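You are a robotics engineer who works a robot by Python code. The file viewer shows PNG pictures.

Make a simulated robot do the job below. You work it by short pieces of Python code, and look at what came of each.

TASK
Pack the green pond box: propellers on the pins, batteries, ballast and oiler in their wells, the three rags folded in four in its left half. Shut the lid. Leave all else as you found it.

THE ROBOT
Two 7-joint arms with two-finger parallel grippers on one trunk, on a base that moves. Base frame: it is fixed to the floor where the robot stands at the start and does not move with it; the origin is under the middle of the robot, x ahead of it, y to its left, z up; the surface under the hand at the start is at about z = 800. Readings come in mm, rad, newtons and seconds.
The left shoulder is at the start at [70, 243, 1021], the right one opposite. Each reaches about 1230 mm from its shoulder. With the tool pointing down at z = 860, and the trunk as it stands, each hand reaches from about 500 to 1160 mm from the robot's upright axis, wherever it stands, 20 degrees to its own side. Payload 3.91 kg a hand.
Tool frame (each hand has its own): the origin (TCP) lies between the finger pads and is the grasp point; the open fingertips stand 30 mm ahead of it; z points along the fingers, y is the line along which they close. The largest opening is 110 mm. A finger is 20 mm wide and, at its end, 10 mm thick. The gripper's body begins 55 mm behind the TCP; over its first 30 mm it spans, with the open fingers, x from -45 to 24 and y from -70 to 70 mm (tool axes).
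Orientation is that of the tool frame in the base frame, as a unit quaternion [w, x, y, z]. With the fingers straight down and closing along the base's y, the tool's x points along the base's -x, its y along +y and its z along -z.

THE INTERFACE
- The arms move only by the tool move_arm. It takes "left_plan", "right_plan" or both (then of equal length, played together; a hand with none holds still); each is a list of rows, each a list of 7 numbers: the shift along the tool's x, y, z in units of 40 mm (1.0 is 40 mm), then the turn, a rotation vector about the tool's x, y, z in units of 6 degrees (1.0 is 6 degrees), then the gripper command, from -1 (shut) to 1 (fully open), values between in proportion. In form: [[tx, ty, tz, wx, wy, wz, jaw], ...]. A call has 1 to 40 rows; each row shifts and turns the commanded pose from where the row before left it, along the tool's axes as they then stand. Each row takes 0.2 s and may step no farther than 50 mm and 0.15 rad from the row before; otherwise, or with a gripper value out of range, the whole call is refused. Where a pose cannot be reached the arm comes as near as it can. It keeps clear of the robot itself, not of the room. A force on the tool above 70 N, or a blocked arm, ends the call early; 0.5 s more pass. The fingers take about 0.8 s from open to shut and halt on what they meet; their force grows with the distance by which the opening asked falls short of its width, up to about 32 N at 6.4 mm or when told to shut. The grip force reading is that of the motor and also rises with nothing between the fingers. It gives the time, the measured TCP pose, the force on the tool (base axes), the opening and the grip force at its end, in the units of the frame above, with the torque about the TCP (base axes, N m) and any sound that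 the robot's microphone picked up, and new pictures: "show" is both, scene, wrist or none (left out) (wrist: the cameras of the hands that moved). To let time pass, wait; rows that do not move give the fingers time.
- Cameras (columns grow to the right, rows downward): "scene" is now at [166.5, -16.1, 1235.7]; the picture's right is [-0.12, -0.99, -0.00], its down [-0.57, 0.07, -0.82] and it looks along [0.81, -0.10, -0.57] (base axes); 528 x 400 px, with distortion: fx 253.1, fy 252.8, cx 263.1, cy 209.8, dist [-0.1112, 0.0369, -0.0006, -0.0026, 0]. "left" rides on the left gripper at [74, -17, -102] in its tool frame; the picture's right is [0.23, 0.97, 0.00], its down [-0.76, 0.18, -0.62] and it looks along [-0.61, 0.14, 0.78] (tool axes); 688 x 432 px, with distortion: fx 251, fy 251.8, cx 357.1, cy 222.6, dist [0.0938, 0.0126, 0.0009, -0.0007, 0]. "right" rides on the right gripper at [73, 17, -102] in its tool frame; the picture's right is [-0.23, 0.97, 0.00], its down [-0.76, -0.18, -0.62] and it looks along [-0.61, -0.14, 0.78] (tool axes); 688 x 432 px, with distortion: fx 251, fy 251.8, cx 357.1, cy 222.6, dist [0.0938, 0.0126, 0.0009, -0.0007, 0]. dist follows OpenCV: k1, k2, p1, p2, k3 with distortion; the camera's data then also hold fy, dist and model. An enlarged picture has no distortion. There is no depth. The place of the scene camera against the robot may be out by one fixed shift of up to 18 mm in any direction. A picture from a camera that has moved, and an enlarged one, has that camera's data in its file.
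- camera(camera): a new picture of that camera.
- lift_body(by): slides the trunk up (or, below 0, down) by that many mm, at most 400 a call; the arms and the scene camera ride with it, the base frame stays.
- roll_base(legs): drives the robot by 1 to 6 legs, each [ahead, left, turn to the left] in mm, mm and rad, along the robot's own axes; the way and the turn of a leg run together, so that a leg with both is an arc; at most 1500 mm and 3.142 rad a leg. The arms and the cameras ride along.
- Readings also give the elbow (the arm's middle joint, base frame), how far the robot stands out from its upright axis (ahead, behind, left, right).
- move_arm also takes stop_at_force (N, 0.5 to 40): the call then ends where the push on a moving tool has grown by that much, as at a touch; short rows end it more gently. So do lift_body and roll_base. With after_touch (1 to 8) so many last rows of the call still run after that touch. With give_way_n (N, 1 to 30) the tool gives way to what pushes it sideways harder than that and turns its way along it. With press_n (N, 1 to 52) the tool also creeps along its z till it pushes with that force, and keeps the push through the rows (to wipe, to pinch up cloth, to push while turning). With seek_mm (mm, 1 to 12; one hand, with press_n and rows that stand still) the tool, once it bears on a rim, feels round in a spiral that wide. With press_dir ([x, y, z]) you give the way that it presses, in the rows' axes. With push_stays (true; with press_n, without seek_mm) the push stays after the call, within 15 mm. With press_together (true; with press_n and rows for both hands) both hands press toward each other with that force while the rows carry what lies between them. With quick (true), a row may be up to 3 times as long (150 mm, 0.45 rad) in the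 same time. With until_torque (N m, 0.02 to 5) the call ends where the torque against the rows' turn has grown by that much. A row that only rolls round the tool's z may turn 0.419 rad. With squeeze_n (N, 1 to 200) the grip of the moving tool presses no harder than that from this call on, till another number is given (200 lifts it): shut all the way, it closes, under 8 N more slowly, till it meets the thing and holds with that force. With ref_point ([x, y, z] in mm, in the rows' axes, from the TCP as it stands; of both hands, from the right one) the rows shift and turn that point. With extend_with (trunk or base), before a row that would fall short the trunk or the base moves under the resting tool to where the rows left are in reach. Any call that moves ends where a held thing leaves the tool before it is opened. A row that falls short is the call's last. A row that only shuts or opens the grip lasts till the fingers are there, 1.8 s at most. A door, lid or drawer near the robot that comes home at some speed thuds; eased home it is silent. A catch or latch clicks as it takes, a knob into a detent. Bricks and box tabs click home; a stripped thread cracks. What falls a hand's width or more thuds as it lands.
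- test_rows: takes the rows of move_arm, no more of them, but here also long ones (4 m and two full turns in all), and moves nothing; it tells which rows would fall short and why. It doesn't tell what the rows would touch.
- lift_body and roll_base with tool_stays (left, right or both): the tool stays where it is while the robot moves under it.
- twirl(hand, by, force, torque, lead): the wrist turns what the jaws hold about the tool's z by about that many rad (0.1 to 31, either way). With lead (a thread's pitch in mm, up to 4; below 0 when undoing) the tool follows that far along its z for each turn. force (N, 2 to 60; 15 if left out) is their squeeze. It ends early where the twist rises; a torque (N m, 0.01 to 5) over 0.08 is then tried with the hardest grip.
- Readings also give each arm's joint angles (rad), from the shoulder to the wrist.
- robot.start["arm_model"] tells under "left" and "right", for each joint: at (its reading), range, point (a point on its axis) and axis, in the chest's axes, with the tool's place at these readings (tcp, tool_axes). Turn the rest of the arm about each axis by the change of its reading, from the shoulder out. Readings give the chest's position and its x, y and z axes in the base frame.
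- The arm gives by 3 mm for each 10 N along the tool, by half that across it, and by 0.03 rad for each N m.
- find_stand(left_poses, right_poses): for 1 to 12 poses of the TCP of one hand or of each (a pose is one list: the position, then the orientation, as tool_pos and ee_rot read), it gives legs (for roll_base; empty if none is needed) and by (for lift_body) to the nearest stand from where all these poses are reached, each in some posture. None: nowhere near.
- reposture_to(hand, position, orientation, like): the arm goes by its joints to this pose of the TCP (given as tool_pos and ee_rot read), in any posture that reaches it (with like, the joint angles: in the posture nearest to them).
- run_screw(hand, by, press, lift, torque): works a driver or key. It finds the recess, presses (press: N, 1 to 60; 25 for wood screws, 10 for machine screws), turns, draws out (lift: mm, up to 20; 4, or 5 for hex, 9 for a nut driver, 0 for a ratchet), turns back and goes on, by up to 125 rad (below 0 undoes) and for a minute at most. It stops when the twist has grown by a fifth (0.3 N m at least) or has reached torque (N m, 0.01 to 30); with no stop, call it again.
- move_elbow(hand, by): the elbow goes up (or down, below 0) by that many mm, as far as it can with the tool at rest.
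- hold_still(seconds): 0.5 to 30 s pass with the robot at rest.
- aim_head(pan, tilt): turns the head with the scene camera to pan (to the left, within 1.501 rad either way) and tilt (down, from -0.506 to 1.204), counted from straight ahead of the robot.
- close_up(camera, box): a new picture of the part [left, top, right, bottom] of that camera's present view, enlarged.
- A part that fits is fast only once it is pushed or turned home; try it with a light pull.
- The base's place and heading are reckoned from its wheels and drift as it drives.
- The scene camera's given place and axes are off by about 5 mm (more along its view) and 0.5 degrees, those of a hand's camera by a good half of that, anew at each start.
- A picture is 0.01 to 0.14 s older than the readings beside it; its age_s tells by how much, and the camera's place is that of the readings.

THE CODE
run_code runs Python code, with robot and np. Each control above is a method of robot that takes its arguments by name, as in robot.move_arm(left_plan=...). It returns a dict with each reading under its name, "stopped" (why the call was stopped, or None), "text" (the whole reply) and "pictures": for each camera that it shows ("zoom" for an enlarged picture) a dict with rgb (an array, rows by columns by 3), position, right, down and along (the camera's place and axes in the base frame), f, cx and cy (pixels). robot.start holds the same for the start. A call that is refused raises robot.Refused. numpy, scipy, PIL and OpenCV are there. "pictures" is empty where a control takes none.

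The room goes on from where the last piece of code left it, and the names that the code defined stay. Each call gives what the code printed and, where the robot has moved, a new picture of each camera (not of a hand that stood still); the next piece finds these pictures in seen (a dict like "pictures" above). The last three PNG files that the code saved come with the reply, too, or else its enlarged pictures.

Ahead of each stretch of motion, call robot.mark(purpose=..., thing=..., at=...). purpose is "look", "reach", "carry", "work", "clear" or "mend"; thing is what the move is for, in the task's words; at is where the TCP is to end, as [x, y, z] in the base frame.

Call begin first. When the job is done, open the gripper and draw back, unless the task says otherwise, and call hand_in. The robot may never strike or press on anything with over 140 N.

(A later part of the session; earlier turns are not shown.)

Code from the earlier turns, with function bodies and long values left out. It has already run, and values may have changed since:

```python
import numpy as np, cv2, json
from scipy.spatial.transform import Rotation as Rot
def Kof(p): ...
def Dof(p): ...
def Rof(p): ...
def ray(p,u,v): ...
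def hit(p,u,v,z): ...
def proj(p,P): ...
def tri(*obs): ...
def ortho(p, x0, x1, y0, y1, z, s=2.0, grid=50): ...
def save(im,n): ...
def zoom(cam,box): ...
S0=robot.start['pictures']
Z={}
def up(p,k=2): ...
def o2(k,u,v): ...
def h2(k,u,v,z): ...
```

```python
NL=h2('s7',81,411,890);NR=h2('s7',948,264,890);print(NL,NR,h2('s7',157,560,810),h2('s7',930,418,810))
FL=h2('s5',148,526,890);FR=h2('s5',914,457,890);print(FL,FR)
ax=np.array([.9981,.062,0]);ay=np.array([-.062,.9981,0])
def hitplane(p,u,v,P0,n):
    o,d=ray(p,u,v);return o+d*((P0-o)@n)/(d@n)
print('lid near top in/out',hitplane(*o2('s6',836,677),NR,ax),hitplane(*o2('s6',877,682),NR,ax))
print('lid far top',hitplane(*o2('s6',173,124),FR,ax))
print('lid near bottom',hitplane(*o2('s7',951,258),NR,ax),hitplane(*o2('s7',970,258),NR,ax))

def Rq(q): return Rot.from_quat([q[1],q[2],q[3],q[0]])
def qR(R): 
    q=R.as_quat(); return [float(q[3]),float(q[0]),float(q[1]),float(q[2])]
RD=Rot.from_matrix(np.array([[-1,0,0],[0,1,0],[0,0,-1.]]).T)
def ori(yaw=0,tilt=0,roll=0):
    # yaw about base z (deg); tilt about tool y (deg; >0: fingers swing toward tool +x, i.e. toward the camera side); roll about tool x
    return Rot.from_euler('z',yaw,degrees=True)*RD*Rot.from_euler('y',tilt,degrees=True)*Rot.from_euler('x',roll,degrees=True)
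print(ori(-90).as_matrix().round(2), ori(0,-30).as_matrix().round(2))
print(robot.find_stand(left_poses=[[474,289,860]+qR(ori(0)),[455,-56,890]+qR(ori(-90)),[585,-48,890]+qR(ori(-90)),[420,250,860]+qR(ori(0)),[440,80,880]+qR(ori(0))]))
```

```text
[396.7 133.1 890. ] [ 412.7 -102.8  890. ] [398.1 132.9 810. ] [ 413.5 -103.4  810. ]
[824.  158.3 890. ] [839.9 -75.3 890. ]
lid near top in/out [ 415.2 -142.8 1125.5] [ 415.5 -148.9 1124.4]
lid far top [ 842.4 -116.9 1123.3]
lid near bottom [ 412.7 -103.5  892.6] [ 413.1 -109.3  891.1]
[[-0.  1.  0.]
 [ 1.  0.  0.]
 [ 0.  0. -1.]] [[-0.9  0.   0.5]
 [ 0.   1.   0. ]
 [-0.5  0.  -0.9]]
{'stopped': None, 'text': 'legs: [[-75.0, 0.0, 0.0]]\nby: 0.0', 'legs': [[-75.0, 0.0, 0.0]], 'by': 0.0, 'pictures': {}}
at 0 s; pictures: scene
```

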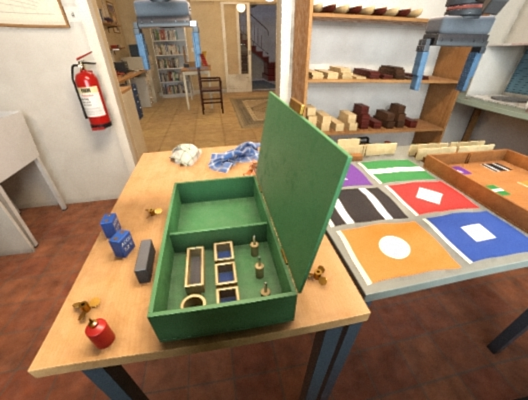

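```python
save(ortho(S0['left'],0,2500,-500,2200,0,0.35,200),'a.png')
save(ortho(S0['scene'],0,3000,-800,2400,0,0.3,200),'b.png')
Z['l4']=zoom('left',[500,20,688,430]); save(up(Z['l4']),'c.png')
print(hit(S0['scene'],35,254,0), hit(S0['scene'],0,252,0), hit(S0['scene'],60,203,0), hit(S0['scene'],130,187,0))
print(tri((S0['scene'],33,138),(S0['left'],621,133)),tri((S0['scene'],35,254),(S0['left'],531,238)))
```

```text
[1573.7 1465.3    0. ] [1624.7 1744.4    0. ] [2273.  1649.8    0. ] [2491.8 1050.9   -0. ]
(array([ 802.6,  435.4, 1031.1]), [36.2, 36.2]) (array([1738.7, 1644.9, -141.9]), [6.3, 6.3])
at 0 s; pictures: a.png, b.png, c.png
```

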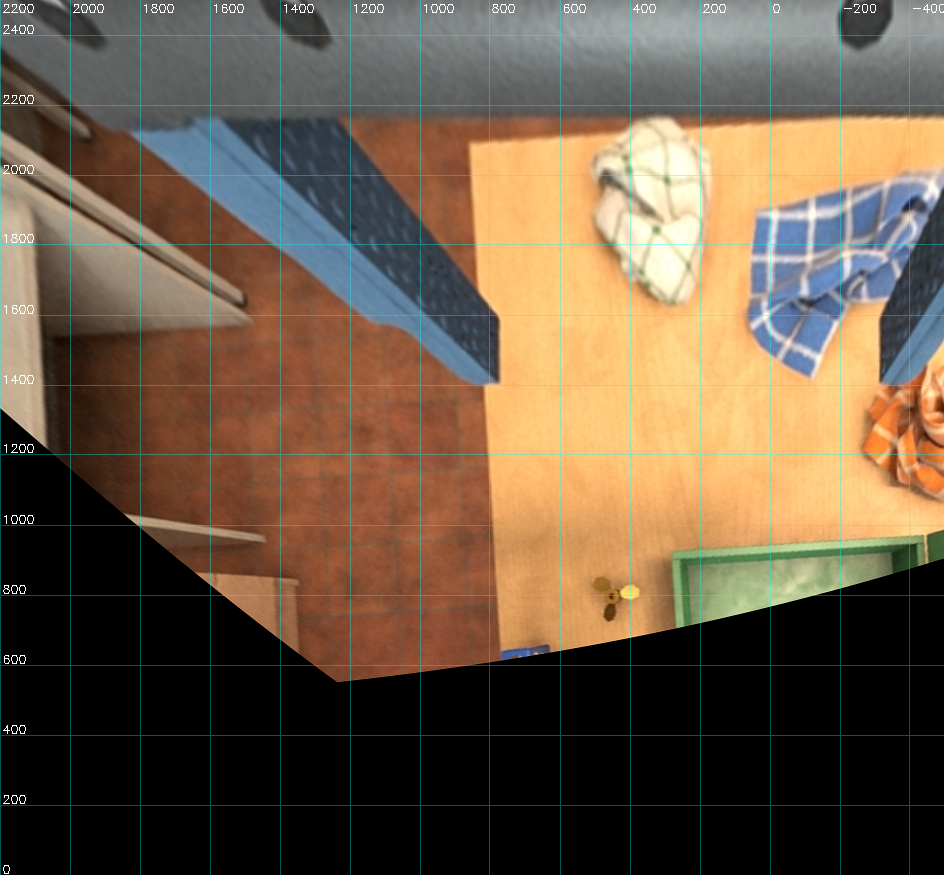

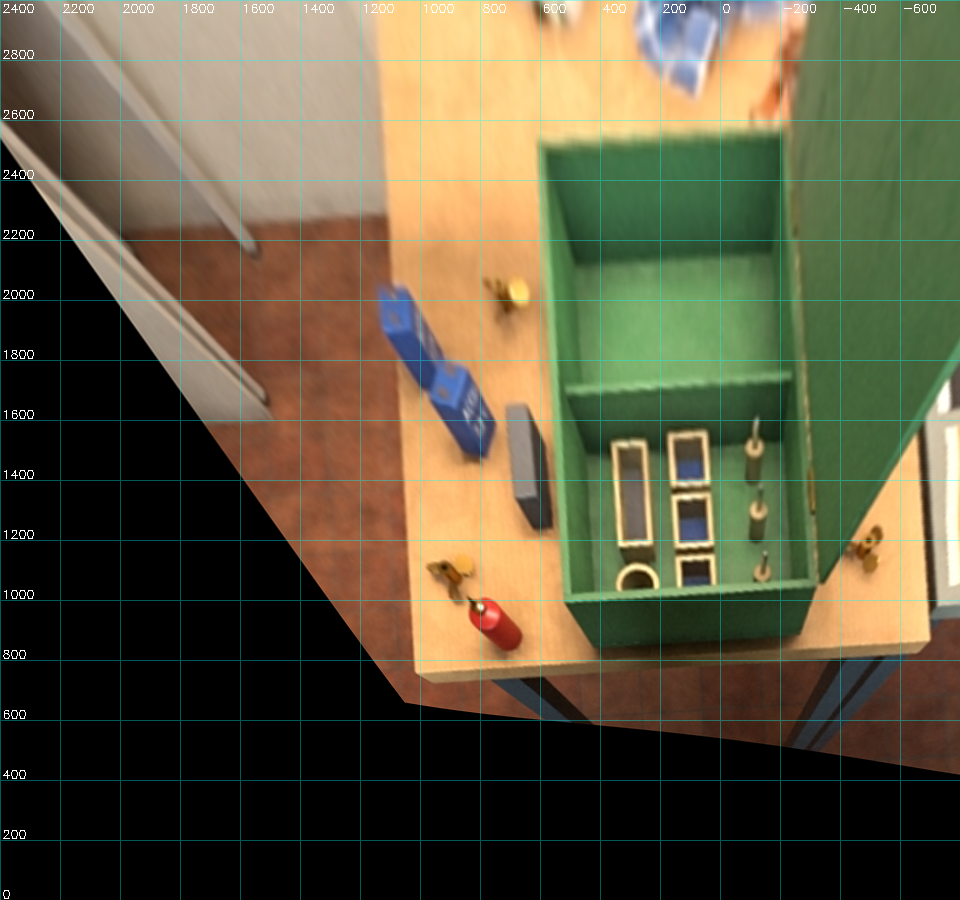

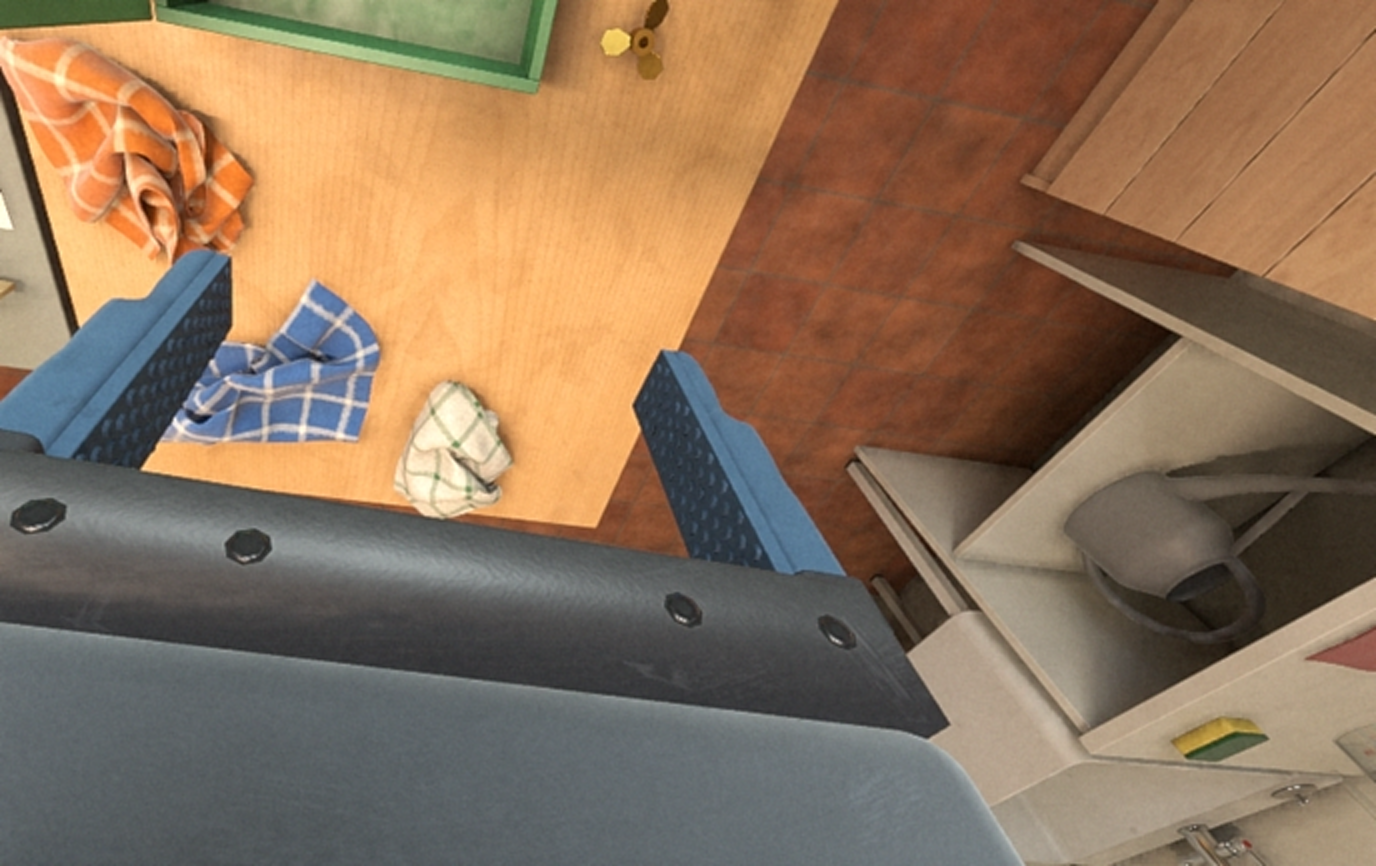

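```python
Z['r2']=zoom('right',[490,0,688,110]); save(up(Z['r2']),'a.png')
Z['s8']=zoom('scene',[300,180,388,267]); save(up(Z['s8']),'b.png')
AM=robot.start['arm_model']
def fk(hand,q,frames=False):
    m=AM[hand];R=np.eye(3);t=np.zeros(3);pts=[];axs=[]
    for i in range(7):
        a=np.array(m['axis'][i],float);a/=np.linalg.norm(a);p=np.array(m['point'][i],float)
        pts.append(R@p+t);axs.append(R@a)
        Ri=Rot.from_rotvec(a*(q[i]-m['at'][i])).as_matrix()
        t=R@(p-Ri@p)+t;R=R@Ri
    P=R@np.array(m['tcp'])+t;T=R@np.array(m['tool_axes']).T
    return (P,T,np.array(pts),np.array(axs)) if frames else (P,T)
ST=dict(robot.start)
def chest(): return np.array(ST['chest position'],float),np.array(ST['chest axes'],float).T
for h in ('left','right'):
    P,T=fk(h,ST[h+'_joint angles']);c,C=chest();print(C@P+c,ST[h+'_tool_pos'],(C@T).round(3).tolist())
    P,T,pts,axs=fk(h,np.zeros(7),True);print(pts,np.round(axs,2).tolist(),P,T.round(2).tolist())
```

```text
[ 833.4  120.9 1216.4] [844.3, 118.1, 1208.1] [[-1.0, -0.001, 0.009], [-0.001, 1.0, -0.001], [-0.009, -0.001, -1.0]]
[[   60.8   158.3     0.9]
 [   60.8   245.      0.7]
 [   62.3   244.6  -161.5]
 [  102.8   243.7  -539.8]
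 [   67.1   243.3  -699.8]
 [   70.2   242.5 -1039.2]
 [   70.7   242.4 -1094.2]] [[0.0, -1.0, 0.0], [1.0, 0.0, 0.01], [-0.01, 0.0, 1.0], [-0.0, -1.0, 0.0], [-0.01, 0.0, 1.0], [-0.0, -1.0, 0.0], [-0.01, 0.0, 1.0]] [   71.9   242.  -1229.2] [[-1.0, 0.0, 0.01], [0.0, 1.0, -0.0], [-0.01, -0.0, -1.0]]
[ 672.7 -470.6 1183.8] [683.2, -473.6, 1176.1] [[-1.0, -0.0, 0.007], [-0.001, 1.0, -0.002], [-0.007, -0.002, -1.0]]
[[   60.8  -153.4     1.7]
 [   60.8  -240.      1.9]
 [   62.3  -240.4  -160.3]
 [  102.8  -241.4  -538.5]
 [   67.2  -241.8  -698.6]
 [   70.3  -242.5 -1038. ]
 [   70.7  -242.6 -1093. ]] [[0.0, -1.0, 0.0], [-1.0, -0.0, -0.01], [0.01, -0.0, -1.0], [-0.0, -1.0, 0.0], [0.01, -0.0, -1.0], [-0.0, -1.0, 0.0], [0.01, -0.0, -1.0]] [   71.9  -242.9 -1228. ] [[-1.0, 0.0, 0.01], [0.0, 1.0, -0.0], [-0.01, -0.0, -1.0]]
at 0 s; pictures: a.png, b.png
```

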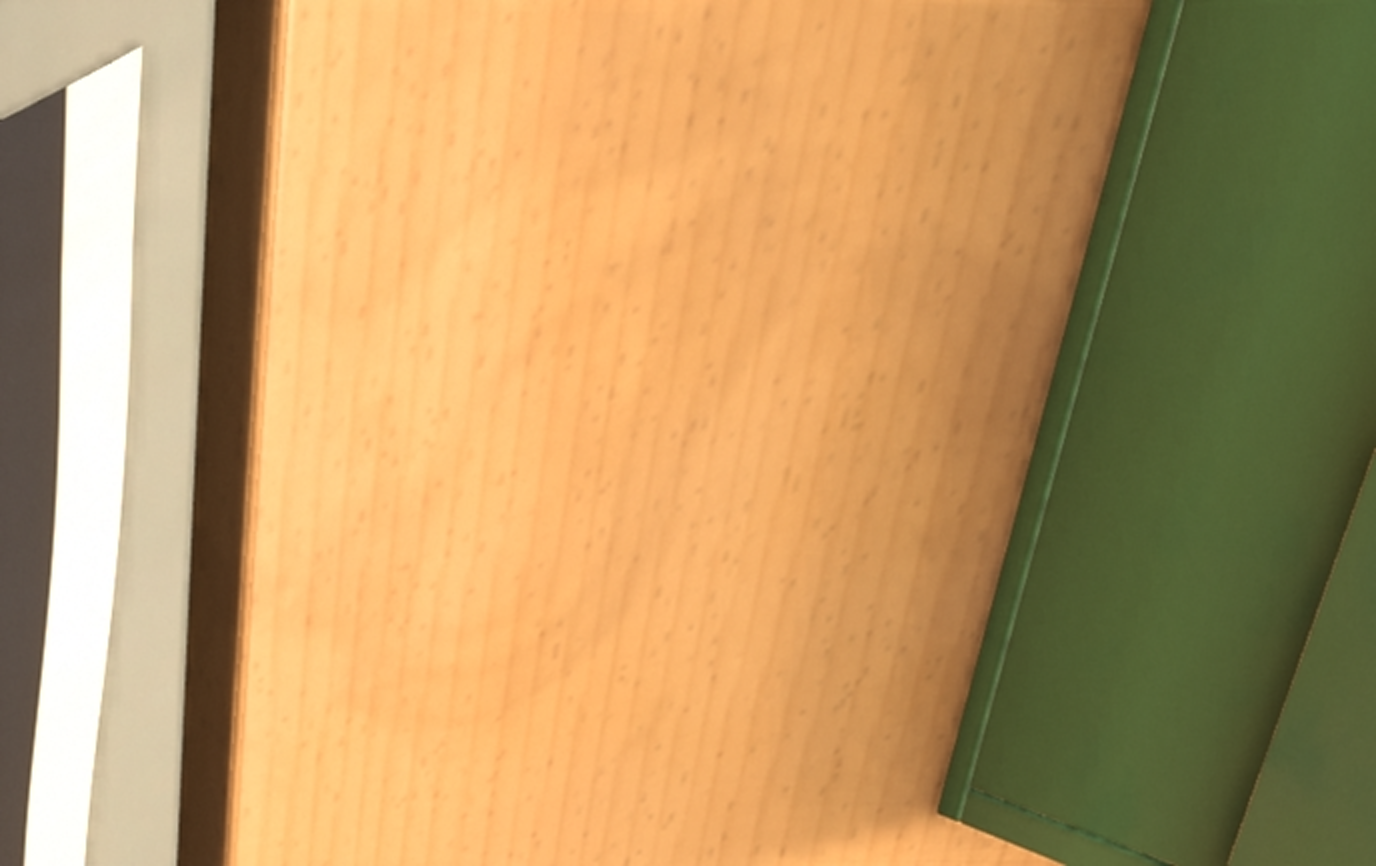

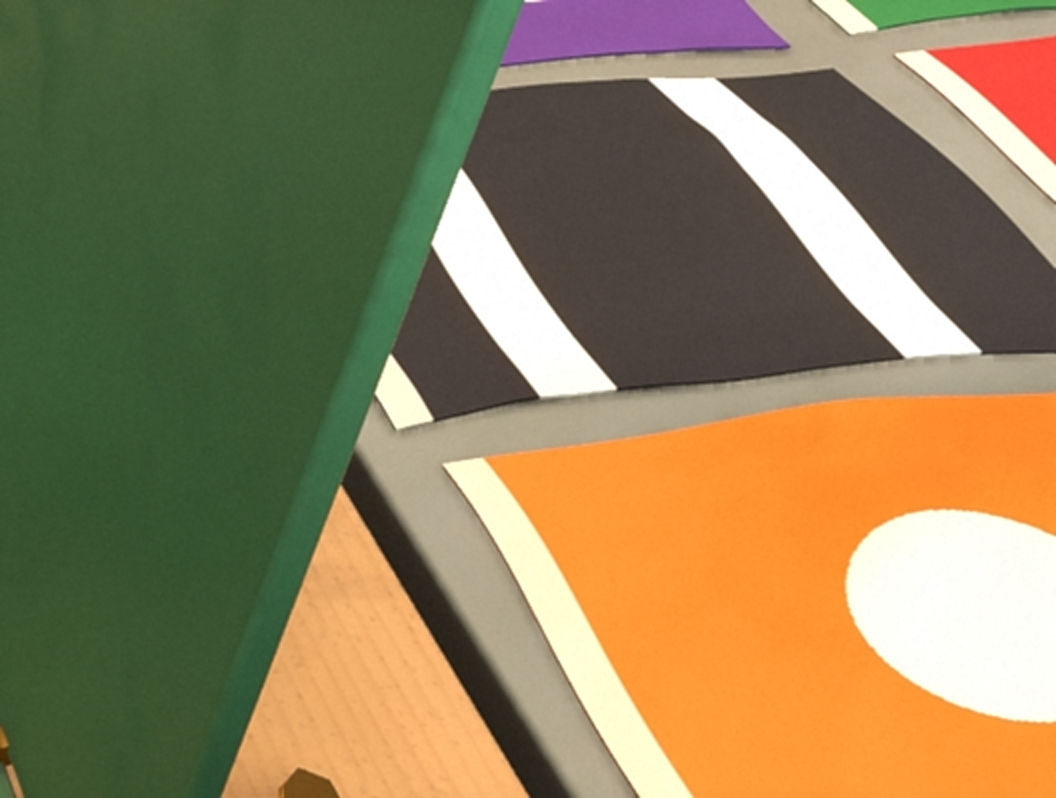

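```python
from scipy.spatial.transform import Slerp
JAW={'left':1.0,'right':1.0}
def upd(r):
    for k,v in r.items():
        if k not in('pictures','text'): ST[k]=v
    return r
def pose(h): return np.array(ST[h+'_tool_pos'],float),Rq(ST[h+'_ee_rot'])
def jw(mm): return float(np.clip(mm/55.-1,-1,1))
def rows_from(P0,R0,poses):
    rows=[];P,R=P0,R0
    for Pn,Rn,j in poses:
        d=R.inv().apply(Pn-P)/40.; w=(R.inv()*Rn).as_rotvec()/np.radians(6)
        rows.append([float(x) for x in d]+[float(x) for x in w]+[float(j)]);P,R=Pn,Rn
    return rows
def densify(P0,R0,j0,wps,step=42.,ang=0.135):
    # wps: (P,R,jaw[,step]) ; straight pieces
    out=[];P,R,j=P0,R0,j0
    for w in wps:
        Pn=np.array(w[0],float) if w[0] is not None else P; Rn=w[1] if w[1] is not None else R; jn=w[2] if len(w)>2 and w[2] is not None else j
        st=w[3] if len(w)>3 else step
        rv=(R.inv()*Rn).as_rotvec()
        n=max(1,int(np.ceil(np.linalg.norm(Pn-P)/st-1e-6)),int(np.ceil(np.linalg.norm(rv)/ang-1e-6)))
        for i in range(1,n+1):
            out.append((P+(Pn-P)*i/n,R*Rot.from_rotvec(rv*i/n),j+(jn-j)*i/n))
        P,R,j=Pn,Rn,jn
    return out
P,R=pose('right')
ps=densify(P,R,1,[([560,-400,1120],ori(-135),0),([503,-230,1000],ori(-270,-15),-.4)])
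print(len(ps)); t=robot.test_rows(right_plan=rows_from(P,R,ps)); print(t)
ps=densify(P,R,1,[([503,-230,1000],ori(90,-15),-.4)])
print(len(ps)); t=robot.test_rows(right_plan=rows_from(P,R,ps)); print(t)
```

```text
36
{'stopped': None, 'text': 'every row is in reach', 'every row is in reach': '', 'pictures': {}}
12
{'stopped': None, 'text': 'right hand would fall short: row 9, 10, 11, 12 (row 9: joint 6, 7 at its end (1 is at the shoulder); short by 26.0 mm and 0.122 rad; another posture of the arm reaches the last pose; with extend_with the robot looks for a place from which the rows are in reach)', 'right hand would fall short': 'row 9, 10, 11, 12 (row 9: joint 6, 7 at its end (1 is at the shoulder); short by 26.0 mm and 0.122 rad; another posture of the arm reaches the last pose; with extend_with the robot looks for a place from which the rows are in reach)', 'pictures': {}}
at 0 s; pictures: scene
```

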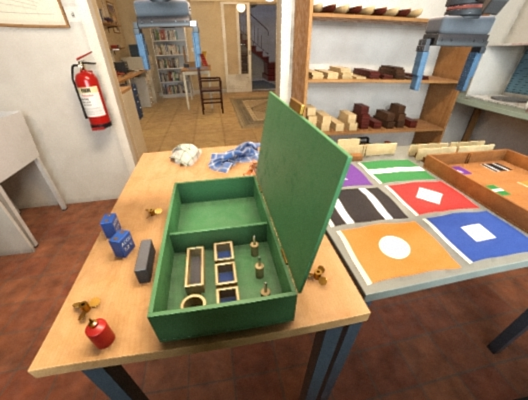

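```python
Z['g1']=zoom('scene',[110,0,230,90]); Z['g2']=zoom('scene',[395,0,528,100])
save(up(Z['g1']),'a.png');save(up(Z['g2']),'b.png')
for k,h in (('g1','left'),('g2','right')):
    P,R=pose(h)
    print(k,[ (2*proj(Z[k],P+R.apply(v))[0]).round().tolist() for v in ([10,55,30],[10,-55,30],[-10,55,30],[-10,-55,30],[24,70,-55],[24,-70,-55],[74,0,-102])])
```

```text
g1 [[348.0, 632.0], [738.0, 627.0], [366.0, 625.0], [745.0, 620.0], [180.0, 257.0], [738.0, 260.0], [362.0, -17.0]]
g2 [[207.0, 744.0], [552.0, 736.0], [162.0, 733.0], [498.0, 724.0], [317.0, 387.0], [809.0, 386.0], [865.0, 127.0]]
at 0 s; pictures: a.png, b.png
```

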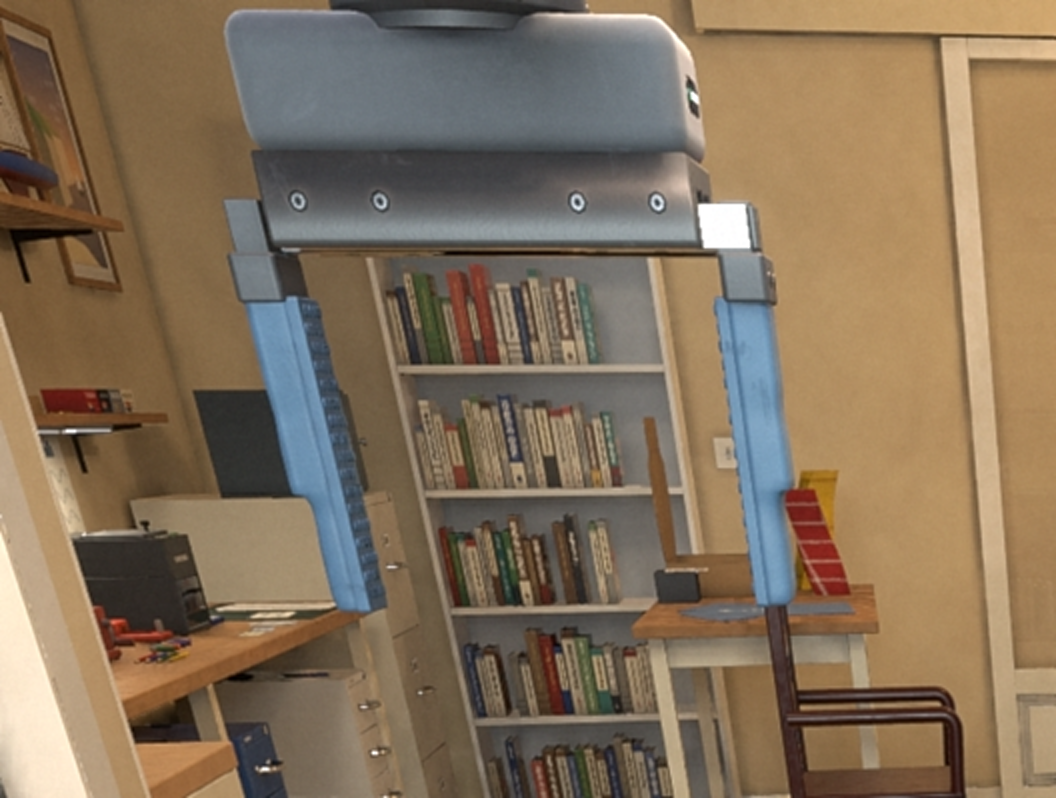

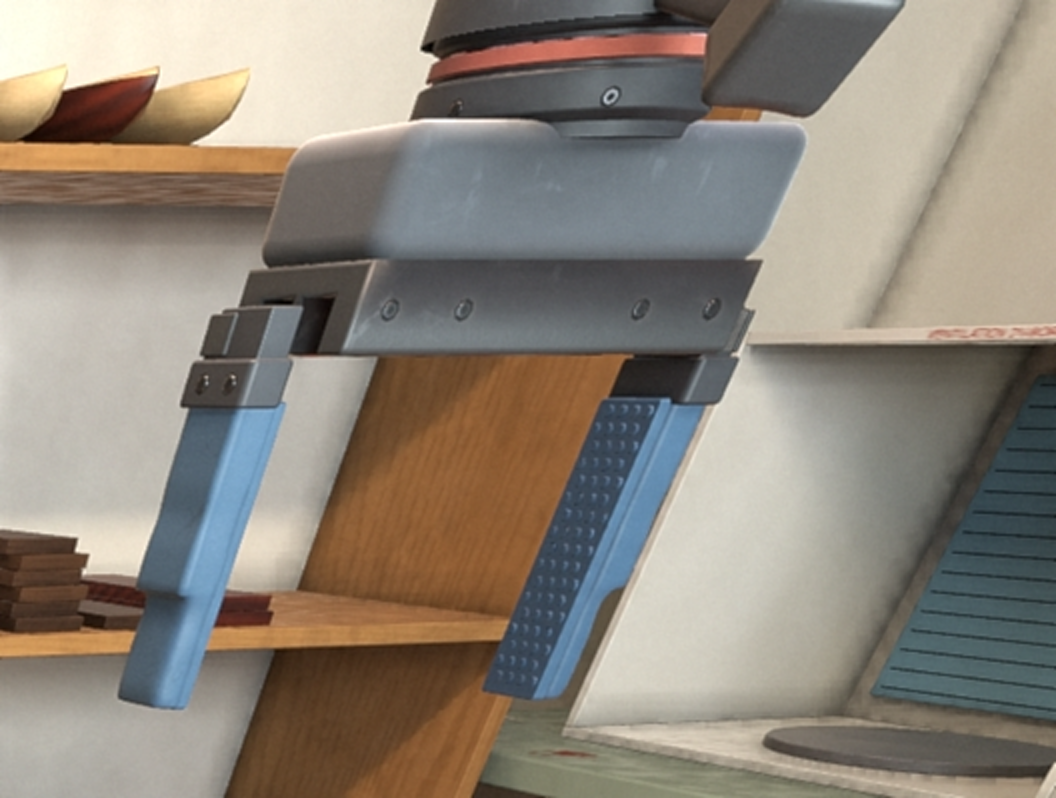

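```python
def ik(hand,P,R,q0,c=None,C=None,it=60):
    if c is None: c,C=chest()
    q=np.array(q0,float);lo,hi=np.array(AM[hand]['range']).T
    Pc=C.T@(np.array(P)-c);Tc=C.T@R.as_matrix()
    for k in range(it):
        p,T,pts,axs=fk(hand,q,True)
        e=np.r_[(Pc-p)/500.,Rot.from_matrix(Tc@T.T).as_rotvec()]
        if np.linalg.norm(e)<1e-4: break
        J=np.vstack([np.cross(axs,p-pts).T/500.,axs.T])
        w=np.clip(np.minimum(q-lo,hi-q)/0.4,0.02,1)
        W=np.diag(w);dq=W@J.T@np.linalg.solve(J@W@J.T+1e-4*np.eye(6),e)
        q=np.clip(q+dq*min(1,0.2/np.abs(dq).max()),lo,hi)
    p,T,pts,axs=fk(hand,q,True)
    return q,np.linalg.norm(e),(pts@C.T+c)
def follow(hand,ps,q=None,c=None,C=None):
    q=ST[hand+'_joint angles'] if q is None else q
    out=[]
    for Pn,Rn,j in ps:
        q,e,pts=ik(hand,Pn,Rn,q,c,C);out.append((q,e,pts))
    return out
LID0=np.array([412.7,-106.,891.]); LIDU=np.array([0,0,0.])+(-ay*0.17+np.array([0,0,.9854]))
def lid_dist(X):
    X=np.atleast_2d(X);d=X-LID0;a=np.clip(d@ax,0,428);b=np.clip(d@LIDU,0,238)
    return np.linalg.norm(d-a[:,None]*ax-b[:,None]*LIDU,axis=1)-3
def hand_pts(P,R):
    L=[[x,y,z] for x in (-45,24) for y in (-70,0,70) for z in (-55,-85,-105)]+[[x,y,z] for x in (60,100) for y in (-40,40) for z in (-95,-135)]
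    return P+R.apply(np.array(L,float))
def clear(P,R,pts):
    fa=np.linspace(pts[3],pts[5],25);wr=np.linspace(pts[5],P+R.apply([0,0,-105]),6)
    return round(lid_dist(hand_pts(P,R)).min()),round(lid_dist(wr).min()-45),round(lid_dist(fa).min()-45)
P,R=pose('right')
for nm,yaws,tl in (('long',[-135,-270],-15),('short40',[40],-25),('short30',[30],-30),('yaw-90',[-90],25)):
    Rg=ori(yaws[-1],tl);Pg=np.array([503,-174,828])-Rg.apply([0,0,27])
    wps=[([560,-400,1120],ori(yaws[0]),0)] if len(yaws)>1 else []
    ps=densify(P,R,1,wps+[(Pg-Rg.apply([0,0,120]),Rg,0),(Pg,Rg,0)])
    o=follow('right',ps);print(nm,o[-1][0].round(2).tolist(),round(o[-1][1],3),o[-1][2][3],clear(Pg,Rg,o[-1][2]),robot.test_rows(right_plan=rows_from(P,R,ps))['text'])
```

```text
long [2.46, 0.82, -2.55, 2.43, -1.23, 0.75, 2.75] 0.0 [ 337.3 -622.7 1300.4] (39, 47, 55) every row is in reach
short40 [2.2, 1.06, -2.24, 2.51, -1.85, 0.95, -2.27] 0.103 [ 320.  -698.9 1173.1] (5, 47, 66) right hand would fall short: row 9, 10 (row 9: joint 4 at its end (1 is at the shoulder); short by 19.0 mm and 0.035 rad; the last pose is in reach with the trunk moved by -150.0 mm; with extend_with the robot looks for a place from which the rows are in reach)
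short30 [2.19, 1.06, -2.26, 2.51, -2.04, 0.99, -1.98] 0.183 [ 319.3 -700.1 1170.4] (3, 45, 69) right hand would fall short: row 9, 10, 11 (row 9: joint 4 at its end (1 is at the shoulder); short by 19.0 mm and 0.035 rad; the last pose is in reach with the trunk moved by 200.0 mm; with extend_with the robot looks for a place from which the rows are in reach)
yaw-90 [2.33, 1.02, -2.42, 2.43, -1.25, 0.78, -0.46] 0.0 [ 311.6 -689.3 1210.7] (13, 70, 92) every row is in reach
at 0 s; pictures: scene
```

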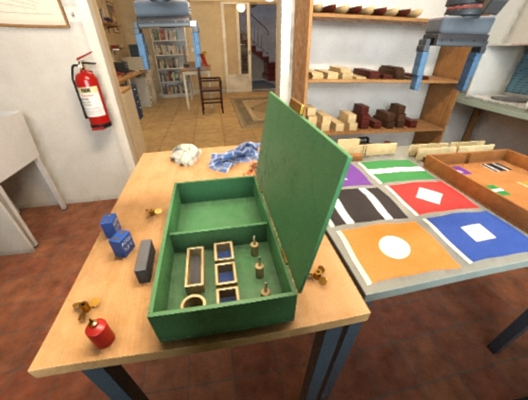

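```python
def tipP(tip,R): return np.array(tip,float)-R.apply([0,0,30])
def chest_at(x,y,yaw,dz):
    C=Rot.from_euler('z',yaw,degrees=True).as_matrix();return np.array([x,y,1012+dz])+C@np.array([20,-3,0]),C
def try_seq(h,stand,seq):
    c,C=chest_at(*stand);q=ST[h+'_joint angles'];p,T=fk(h,q);P=C@p+c;R=Rot.from_matrix(C@T)
    for nm,tip,Rg in seq:
        Pg=tipP(tip,Rg);ps=densify(P,R,1,[(Pg,Rg,0)]);o=follow(h,ps,q,c,C);q=o[-1][0];P,R=Pg,Rg
        if nm: print('  ',h,nm,q.round(2).tolist(),round(max(x[1] for x in o),3),o[-1][2][3],clear(Pg,Rg,o[-1][2]))
for stand in ((0,0,0,200),(0,0,0,350),(-80,150,0,250)):
    print(stand)
    try_seq('right',stand,[('',[560,-400,1120],ori(-135)),('pick',[503,-174,822],ori(-270,-12)),('',[400,-174,1200],ori(-180,-12)),('',[455,0,1200],ori(-90,-12)),('pin1',[455,-56,862],ori(-90,-12))])
    try_seq('left',stand,[('p2',[474,289,822],ori(0,-12)),('pin2 -60',[519,-52,862],ori(-60,-12)),('pin2 -75',[519,-52,862],ori(-75,-12)),('pin3 -60',[584,-48,862],ori(-60,-12))])
    try_seq('left',stand,[('',[600,289,1000],ori(100,-12)),('p2',[474,289,822],ori(200,-12)),('pin2',[519,-52,862],ori(270,-12)),('pin3',[584,-48,862],ori(270,-12)),('p3',[782,229,822],ori(270,-12))])
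```

```text
(0, 0, 0, 200)
   right pick [1.66, 0.98, -2.13, 2.38, -1.86, 0.99, 3.0] 0.0 [ 410.3 -673.2 1228.1] (35, 41, 45)
   right pin1 [1.77, 0.43, -2.11, 2.37, -1.69, 1.32, 0.33] 0.0 [ 577.9 -441.  1300.7] (24, 44, -30)
   left p2 [1.81, 1.17, -2.36, 2.51, -2.22, 1.15, -1.66] 0.006 [ 313.6  730.6 1243.1] (317, 349, 365)
   left pin2 -60 [1.83, 0.38, -2.15, 2.27, -1.88, 0.92, -2.23] 0.005 [ 582.4  412.4 1327.6] (0, 41, 71)
   left pin2 -75 [1.85, 0.38, -2.17, 2.26, -1.81, 0.85, -2.54] 0.0 [ 579.6  413.1 1338.3] (15, 43, 74)
   left pin3 -60 [1.84, 0.39, -2.16, 2.16, -1.78, 0.87, -2.4] 0.0 [ 577.9  421.5 1333.2] (0, 41, 71)
   left p2 [1.97, 1.05, -2.49, 2.34, -1.59, 1.04, 1.5] 0.0 [ 357.3  700.2 1299.2] (314, 355, 374)
   left pin2 [0.68, 0.39, -0.98, 2.24, -2.16, 1.92, 3.0] 0.0 [422.2 418.3 830.3] (24, 44, 75)
   left pin3 [0.83, 0.45, -1.06, 2.12, -2.06, 1.79, 2.97] 0.0 [465.6 446.8 890.5] (24, 44, 75)
   left p3 [0.92, 0.8, -1.02, 1.75, -1.84, 1.55, 2.38] 0.0 [411.8 608.1 988.6] (280, 297, 329)
(0, 0, 0, 350)
   right pick [1.33, 0.93, -2.07, 2.21, -2.1, 0.93, 3.0] 0.0 [ 417.4 -656.5 1266.3] (35, 41, 45)
   right pin1 [1.73, 0.22, -2.43, 2.23, -1.89, 1.02, 0.47] 0.0 [ 611.5 -335.1 1424.4] (24, 44, 15)
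   left p2 [1.52, 1.05, -2.39, 2.33, -2.51, 1.01, -1.51] 0.0 [ 372.4  697.1 1321.5] (317, 349, 364)
   left pin2 -60 [1.65, 0.29, -2.31, 2.14, -2.15, 0.82, -2.1] 0.0 [ 607.5  369.  1381.8] (0, 41, 71)
   left pin2 -75 [1.7, 0.26, -2.36, 2.13, -2.09, 0.71, -2.38] 0.0 [ 609.2  354.8 1406.9] (15, 43, 74)
   left pin3 -60 [1.69, 0.29, -2.33, 2.03, -2.02, 0.73, -2.26] 0.0 [ 606.3  368.9 1403.1] (0, 41, 71)
   left p2 [1.63, 0.97, -2.43, 2.18, -1.81, 0.9, 1.55] 0.0 [ 406.5  675.2 1355. ] (314, 355, 374)
   left pin2 [0.75, 0.52, -1.31, 2.11, -2.24, 1.54, 3.0] 0.0 [ 420.9  480.6 1014.4] (24, 44, 75)
   left pin3 [0.94, 0.54, -1.45, 1.99, -2.11, 1.39, 2.98] 0.0 [ 475.4  486.4 1082.7] (24, 44, 75)
   left p3 [1.13, 0.81, -1.58, 1.61, -1.74, 1.12, 2.37] 0.0 [ 443.6  608.2 1195. ] (280, 297, 329)
(-80, 150, 0, 250)
   right pick [1.9, 1.07, -2.5, 2.14, -1.64, 0.78, 2.54] 0.0 [ 275.7 -555.3 1331. ] (35, 41, 45)
   right pin1 [1.88, 0.68, -2.38, 2.29, -1.8, 1.16, 0.01] 0.0 [ 424.7 -412.5 1373.8] (24, 44, -6)
   left p2 [1.72, 0.68, -2.3, 2.3, -2.17, 1.07, -1.35] 0.0 [ 436.2  712.3 1304.3] (317, 349, 364)
   left pin2 -60 [1.75, 0.09, -2.13, 1.9, -1.73, 0.85, -2.33] 0.0 [ 536.3  408.2 1345.6] (0, 41, 71)
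   left pin2 -75 [1.75, 0.1, -2.13, 1.89, -1.66, 0.82, -2.65] 0.0 [ 536.2  414.4 1344.5] (15, 43, 74)
   left pin3 -60 [1.74, 0.1, -2.13, 1.78, -1.64, 0.84, -2.5] 0.0 [ 536.9  417.5 1339.2] (0, 41, 71)
   left p2 [1.9, 0.54, -2.5, 2.13, -1.42, 0.75, 1.64] 0.0 [ 458.5  651.3 1393.6] (314, 355, 374)
   left pin2 [2.1, -0.23, -2.51, 1.87, -0.96, 0.3, 3.0] 0.0 [ 465.3  250.5 1503.6] (24, 44, 75)
   left pin3 [1.95, -0.06, -2.39, 1.74, -1.13, 0.52, 2.98] 0.0 [ 509.6  334.  1440.5] (24, 44, 75)
   left p3 [1.7, 0.42, -2.25, 1.47, -1.17, 0.81, 2.39] 0.0 [ 503.7  588.7 1310.3] (280, 297, 329)
at 0 s; pictures: none, as the robot has not moved
```

```python
robot.mark(purpose='reach',thing='propeller',at=[503,-200,930])
r=upd(robot.lift_body(by=300)); print(r['text'])
Z['t3']=zoom('scene',[170,300,300,398]); Z['t4']=zoom('scene',[270,310,358,377]); Z['t1']=zoom('scene',[70,280,200,398])
save(up(Z['t3']),'a.png');save(up(Z['t4']),'b.png');save(up(Z['t1']),'c.png')
```

```text
clock: 4.2
left_tool_pos: [844.6, 117.6, 1507.2]
left_ee_rot: [-0.002, 0.0, 1.0, 0.001]
left_ft_force: [-0.1, 0.1, 0.0]
left_torque: [-0.01, -0.01, -0.01]
left_opening: 110.0
left_grasp_force: 0.1
left_joint angles: [2.224, 0.476, -1.878, 1.347, -1.021, 1.71, -2.321]
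left_elbow: [472.0, 459.0, 1614.0]
right_tool_pos: [684.3, -474.6, 1475.1]
right_ee_rot: [-0.002, 0.0, 1.0, 0.001]
right_ft_force: [-0.1, 0.1, -0.4]
right_torque: [-0.02, 0.01, 0.0]
right_opening: 110.0
right_grasp_force: 0.1
right_joint angles: [2.574, 1.068, -2.203, 1.73, -1.101, 1.778, -2.578]
right_elbow: [243.0, -702.0, 1551.0]
trunk travel left (down, up): [-766.0, 174.0]
robot x, y, heading: [0.4, -0.3, -0.001]
stands out: [900.0, 270.0, 550.0, 800.0]
chest position: [12.2, -3.3, 1320.9]
chest axes: [[1.0, 0.0, -0.0093], [0.0, 1.0, 0.0025], [0.0093, -0.0025, 1.0]]
head pan, tilt: [-0.124, 0.6]
at 4 s; pictures: scene, right, left, a.png, b.png, c.png
```

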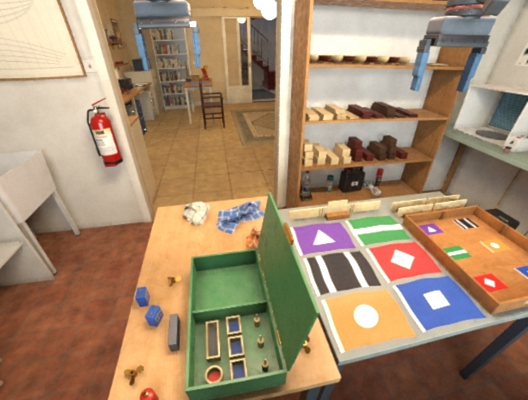

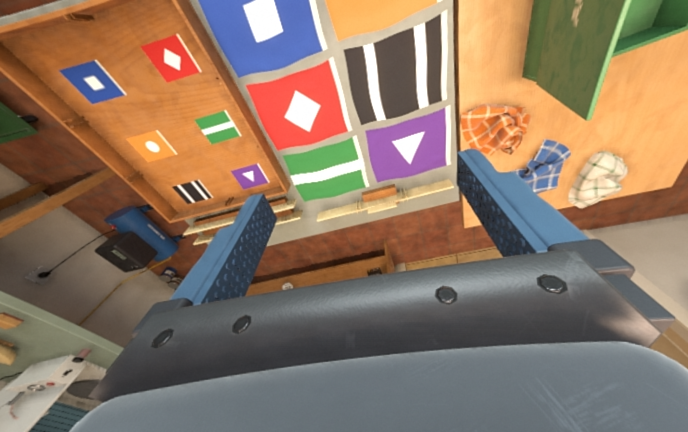

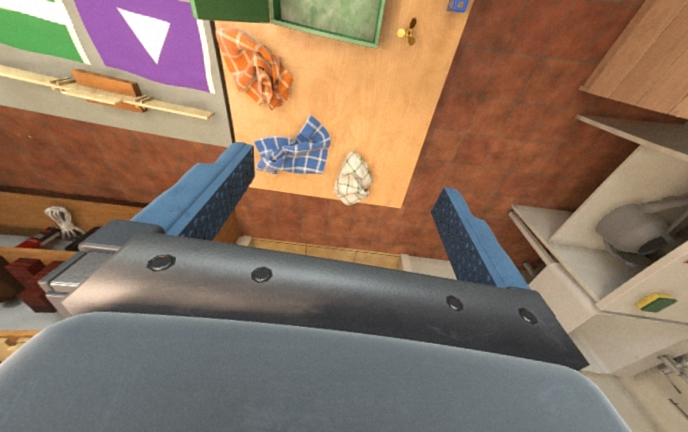

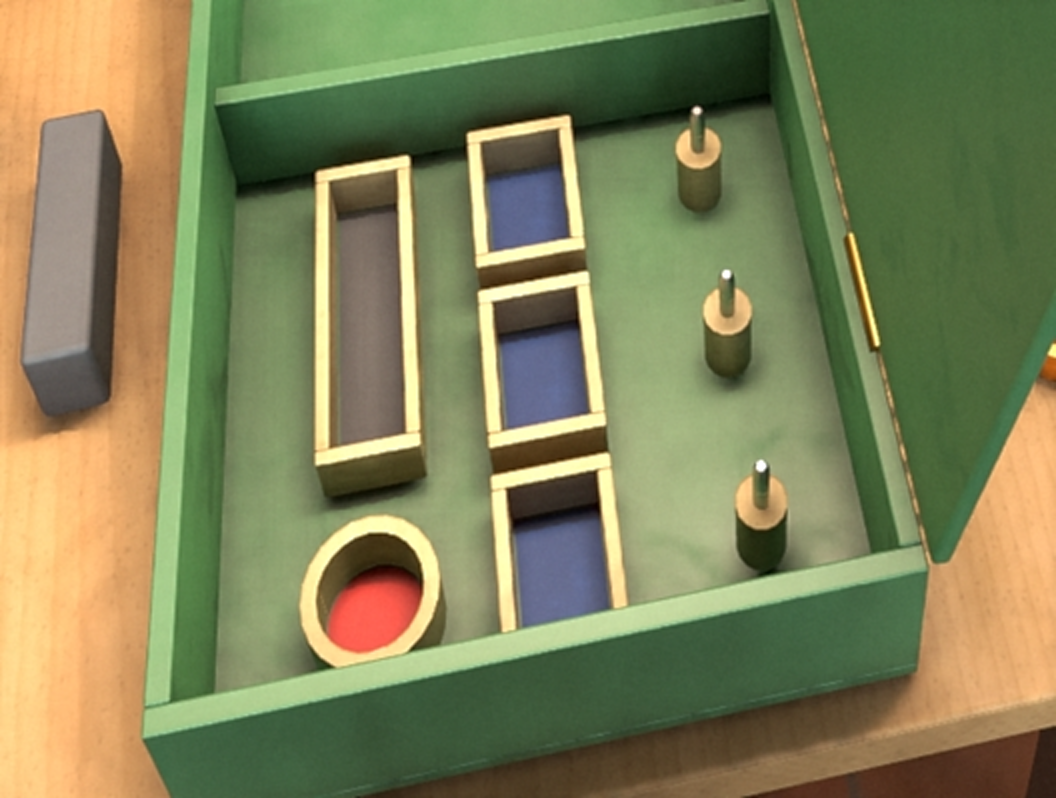

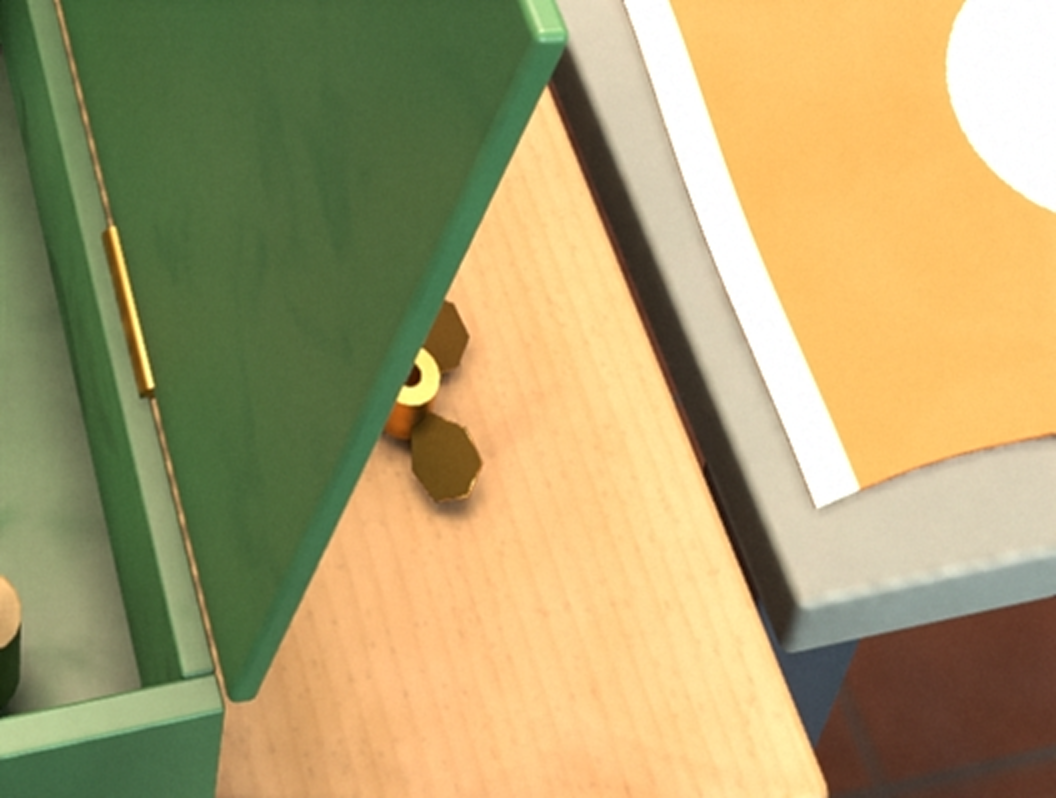

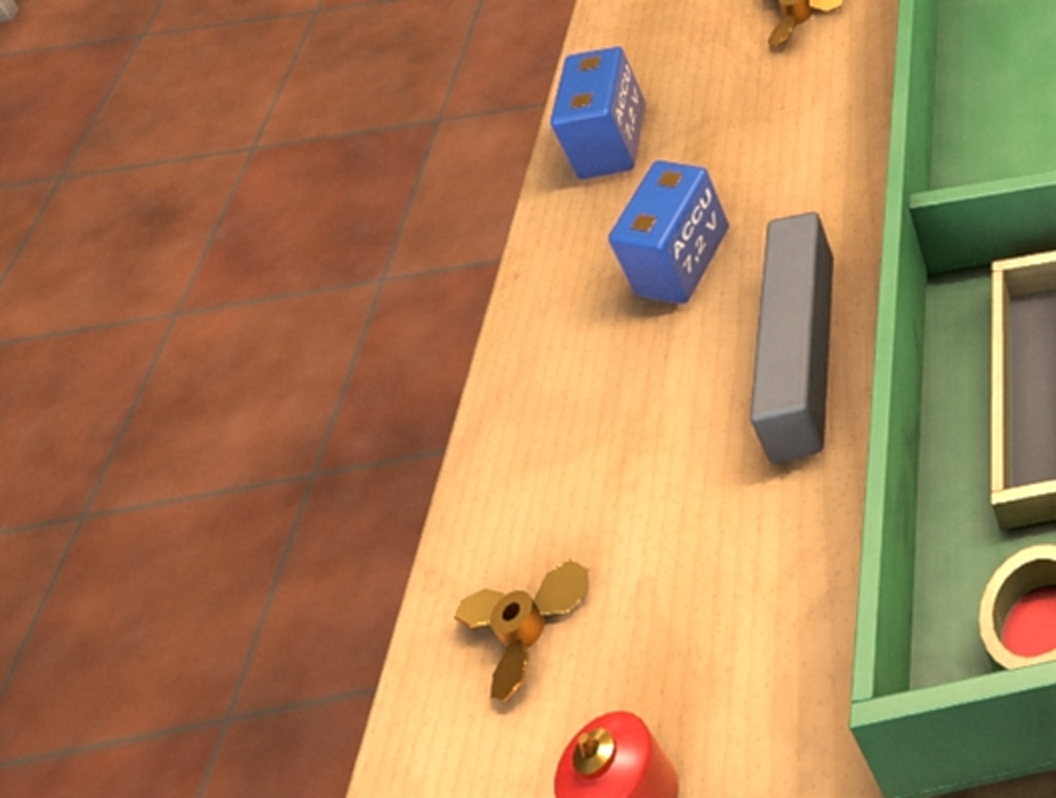

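```python
S1=dict(seen)
print(Z['t3']['position'])
T=lambda *a: tri(*[o2(*x) for x in a])
print('pin3',T(('s3',755,52),('t3',697,111)),'pin2',T(('s3',801,246),('t3',728,274)),'pin1',T(('s3',859,484),('t3',762,467)))
print('post',T(('s3',758,129),('t3',699,148)),T(('s3',803,325),('t3',728,311)),T(('s3',859,566),('t3',762,502)))
print('propR',T(('s4',564,368),('t4',412,374)),'propNL',T(('s1',294,238),('t1',511,611)))
print('bladeR',T(('s4',582,292),('t4',448,301)),T(('s4',643,344),('t4',469,337)),T(('s4',610,530),('t4',443,502)),T(('s4',675,477),('t4',482,462)),T(('s4',648,435),('t4',464,425)))
print('bladeNL',T(('s1',458,153),('t1',571,561)),T(('s1',501,172),('t1',587,569)),T(('s1',496,222),('t1',587,597)),T(('s1',443,260),('t1',563,615)),T(('s1',400,175),('t1',546,575)),T(('s1',165,260),('t1',455,615)),T(('s1',230,422),('t1',490,696)))
print('NL',T(('s7',81,411),('t3',143,741)),'NR',T(('s7',948,264),('t3',926,567)),'NRb',T(('s7',930,418),('t3',915,672)))
print('well',T(('s3',142,170),('t3',316,171)),T(('s3',294,150),('t3',409,156)),T(('s3',112,531),('t3',316,466)),T(('s3',291,505),('t3',421,446)))
print('bwell',T(('s3',389,123),('t3',467,132)),T(('s3',554,102),('t3',570,116)),T(('s3',396,283),('t3',476,269)),T(('s3',571,259),('t3',585,249)))
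print('lidtop',T(('s6',836,677),('t4',540,42)))
print('bat',T(('s2',314,132),('t1',590,64)),T(('s2',290,180),('t1',582,101)),T(('s2',432,281),('t1',671,179)),T(('s2',375,337),('t1',644,223)))
P,R=pose('right')
Rg=ori(-270,-12)
ps=densify(P,R,1,[([590,-400,1250],ori(-135),0),(tipP([503,-174,825],Rg)-Rg.apply([0,0,100]),Rg,jw(36))])
print(len(ps),robot.test_rows(right_plan=rows_from(P,R,ps))['text'])
o=follow('right',ps)
for (Pn,Rn,j),(q,e,pts) in list(zip(ps,o))[::3]: print(Pn,q.round(2).tolist(),pts[3],clear(Pn,Rn,pts))
```

```text
[ 169.6  -17.  1535.8]
pin3 (array([585.2, -48.8, 873.7]), [0.6, 0.6]) pin2 (array([520.2, -53. , 873.4]), [1.0, 1.0]) pin1 (array([453.3, -56.7, 875.8]), [0.8, 0.8])
post (array([584.5, -49. , 849.4]), [0.7, 0.7]) (array([518.9, -52.9, 849.9]), [0.8, 0.8]) (array([453. , -56.7, 851.1]), [0.8, 0.8])
propR (array([ 506.7, -176.6,  826.2]), [1.3, 1.3]) propNL (array([477.4, 292.2, 827. ]), [0.0, 0.0])
bladeR (array([ 527.7, -190. ,  821.2]), [3.8, 3.8]) (array([ 519. , -196.9,  816.1]), [1.0, 1.0]) (array([ 481. , -179.1,  811.9]), [1.4, 1.4]) (array([ 485.9, -190.9,  819. ]), [0.6, 0.6]) (array([ 494.9, -188.7,  820. ]), [0.5, 0.5])
bladeNL (array([496.3, 275.4, 821.4]), [0.0, 0.0]) (array([494.4, 269.3, 817. ]), [0.3, 0.3]) (array([483.5, 266. , 817.1]), [0.6, 0.6]) (array([480.2, 275.8, 812. ]), [1.0, 1.0]) (array([492.2, 283.9, 821.7]), [0.5, 0.5]) (array([482.3, 318.9, 818.4]), [0.2, 0.2]) (array([453.1, 297.3, 812.2]), [0.1, 0.1])
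NL (array([395. , 132. , 892.4]), [0.0, 0.0]) NR (array([ 411.7, -103. ,  891.2]), [0.5, 0.5]) NRb (array([ 409.6, -102.8,  816.2]), [0.7, 0.7])
well (array([599.3, 103.1, 839.9]), [0.6, 0.6]) (array([600.4,  66.1, 841.1]), [0.4, 0.4]) (array([486.5,  95.1, 843.7]), [0.4, 0.4]) (array([488.7,  58.9, 843.5]), [0.3, 0.3])
bwell (array([608.8,  43.1, 839.9]), [0.4, 0.4]) (array([609.7,   1.3, 841.5]), [0.5, 0.5]) (array([549.9,  39.3, 843. ]), [0.2, 0.2]) (array([552.6,  -1.7, 843. ]), [0.7, 0.7])
lidtop (array([ 416. , -144.7, 1124.9]), [1.3, 1.3])
bat (array([727.3, 319.5, 859.9]), [0.1, 0.1]) (array([704.3, 317.7, 859.2]), [0.3, 0.3]) (array([651.9, 261.1, 858.8]), [0.4, 0.4]) (array([628.5, 267.8, 859.6]), [0.1, 0.1])
36 every row is in reach
[ 679.1 -470.5 1462.6] [2.56, 1.07, -2.22, 1.74, -1.11, 1.75, -2.45] [ 249.  -703.4 1547.9] (471, 510, 579)
[ 663.3 -458.  1425.1] [2.57, 1.1, -2.27, 1.83, -1.12, 1.7, -2.01] [ 239.2 -711.9 1537.6] (434, 472, 541)
[ 647.6 -445.6 1387.6] [2.58, 1.12, -2.31, 1.91, -1.14, 1.64, -1.58] [ 231.4 -719.1 1527.6] (403, 435, 502)
[ 631.9 -433.2 1350. ] [2.59, 1.15, -2.36, 1.99, -1.17, 1.59, -1.14] [ 225.8 -725.1 1517.6] (371, 398, 464)
[ 616.2 -420.7 1312.5] [2.58, 1.16, -2.39, 2.06, -1.2, 1.53, -0.71] [ 222.5 -730.1 1507.5] (332, 361, 426)
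[ 600.5 -408.3 1275. ] [2.56, 1.18, -2.43, 2.13, -1.24, 1.48, -0.27] [ 221.7 -734.1 1497.4] (293, 325, 388)
[ 585.2 -388.9 1233.5] [2.52, 1.18, -2.45, 2.19, -1.28, 1.42, 0.18] [ 229.9 -733.6 1491.4] (241, 283, 344)
[ 570.7 -355.8 1183.8] [2.44, 1.14, -2.47, 2.24, -1.29, 1.31, 0.64] [ 254.9 -724.5 1492.5] (184, 228, 287)
[ 556.2 -322.6 1134.2] [2.35, 1.09, -2.48, 2.28, -1.33, 1.19, 1.09] [ 284.1 -713.2 1490.5] (130, 176, 233)
[ 541.7 -289.5 1084.5] [2.26, 1.04, -2.49, 2.31, -1.39, 1.06, 1.56] [ 317.7 -698.8 1484.4] (75, 127, 180)
[ 527.2 -256.3 1034.9] [2.15, 0.98, -2.5, 2.34, -1.5, 0.92, 2.06] [ 356.1 -680.2 1472.9] (51, 86, 129)
[ 512.7 -223.1  985.3] [2.04, 0.91, -2.5, 2.35, -1.67, 0.8, 2.62] [ 398.7 -656.1 1453.5] (46, 60, 80)
at 4 s; pictures: scene
```

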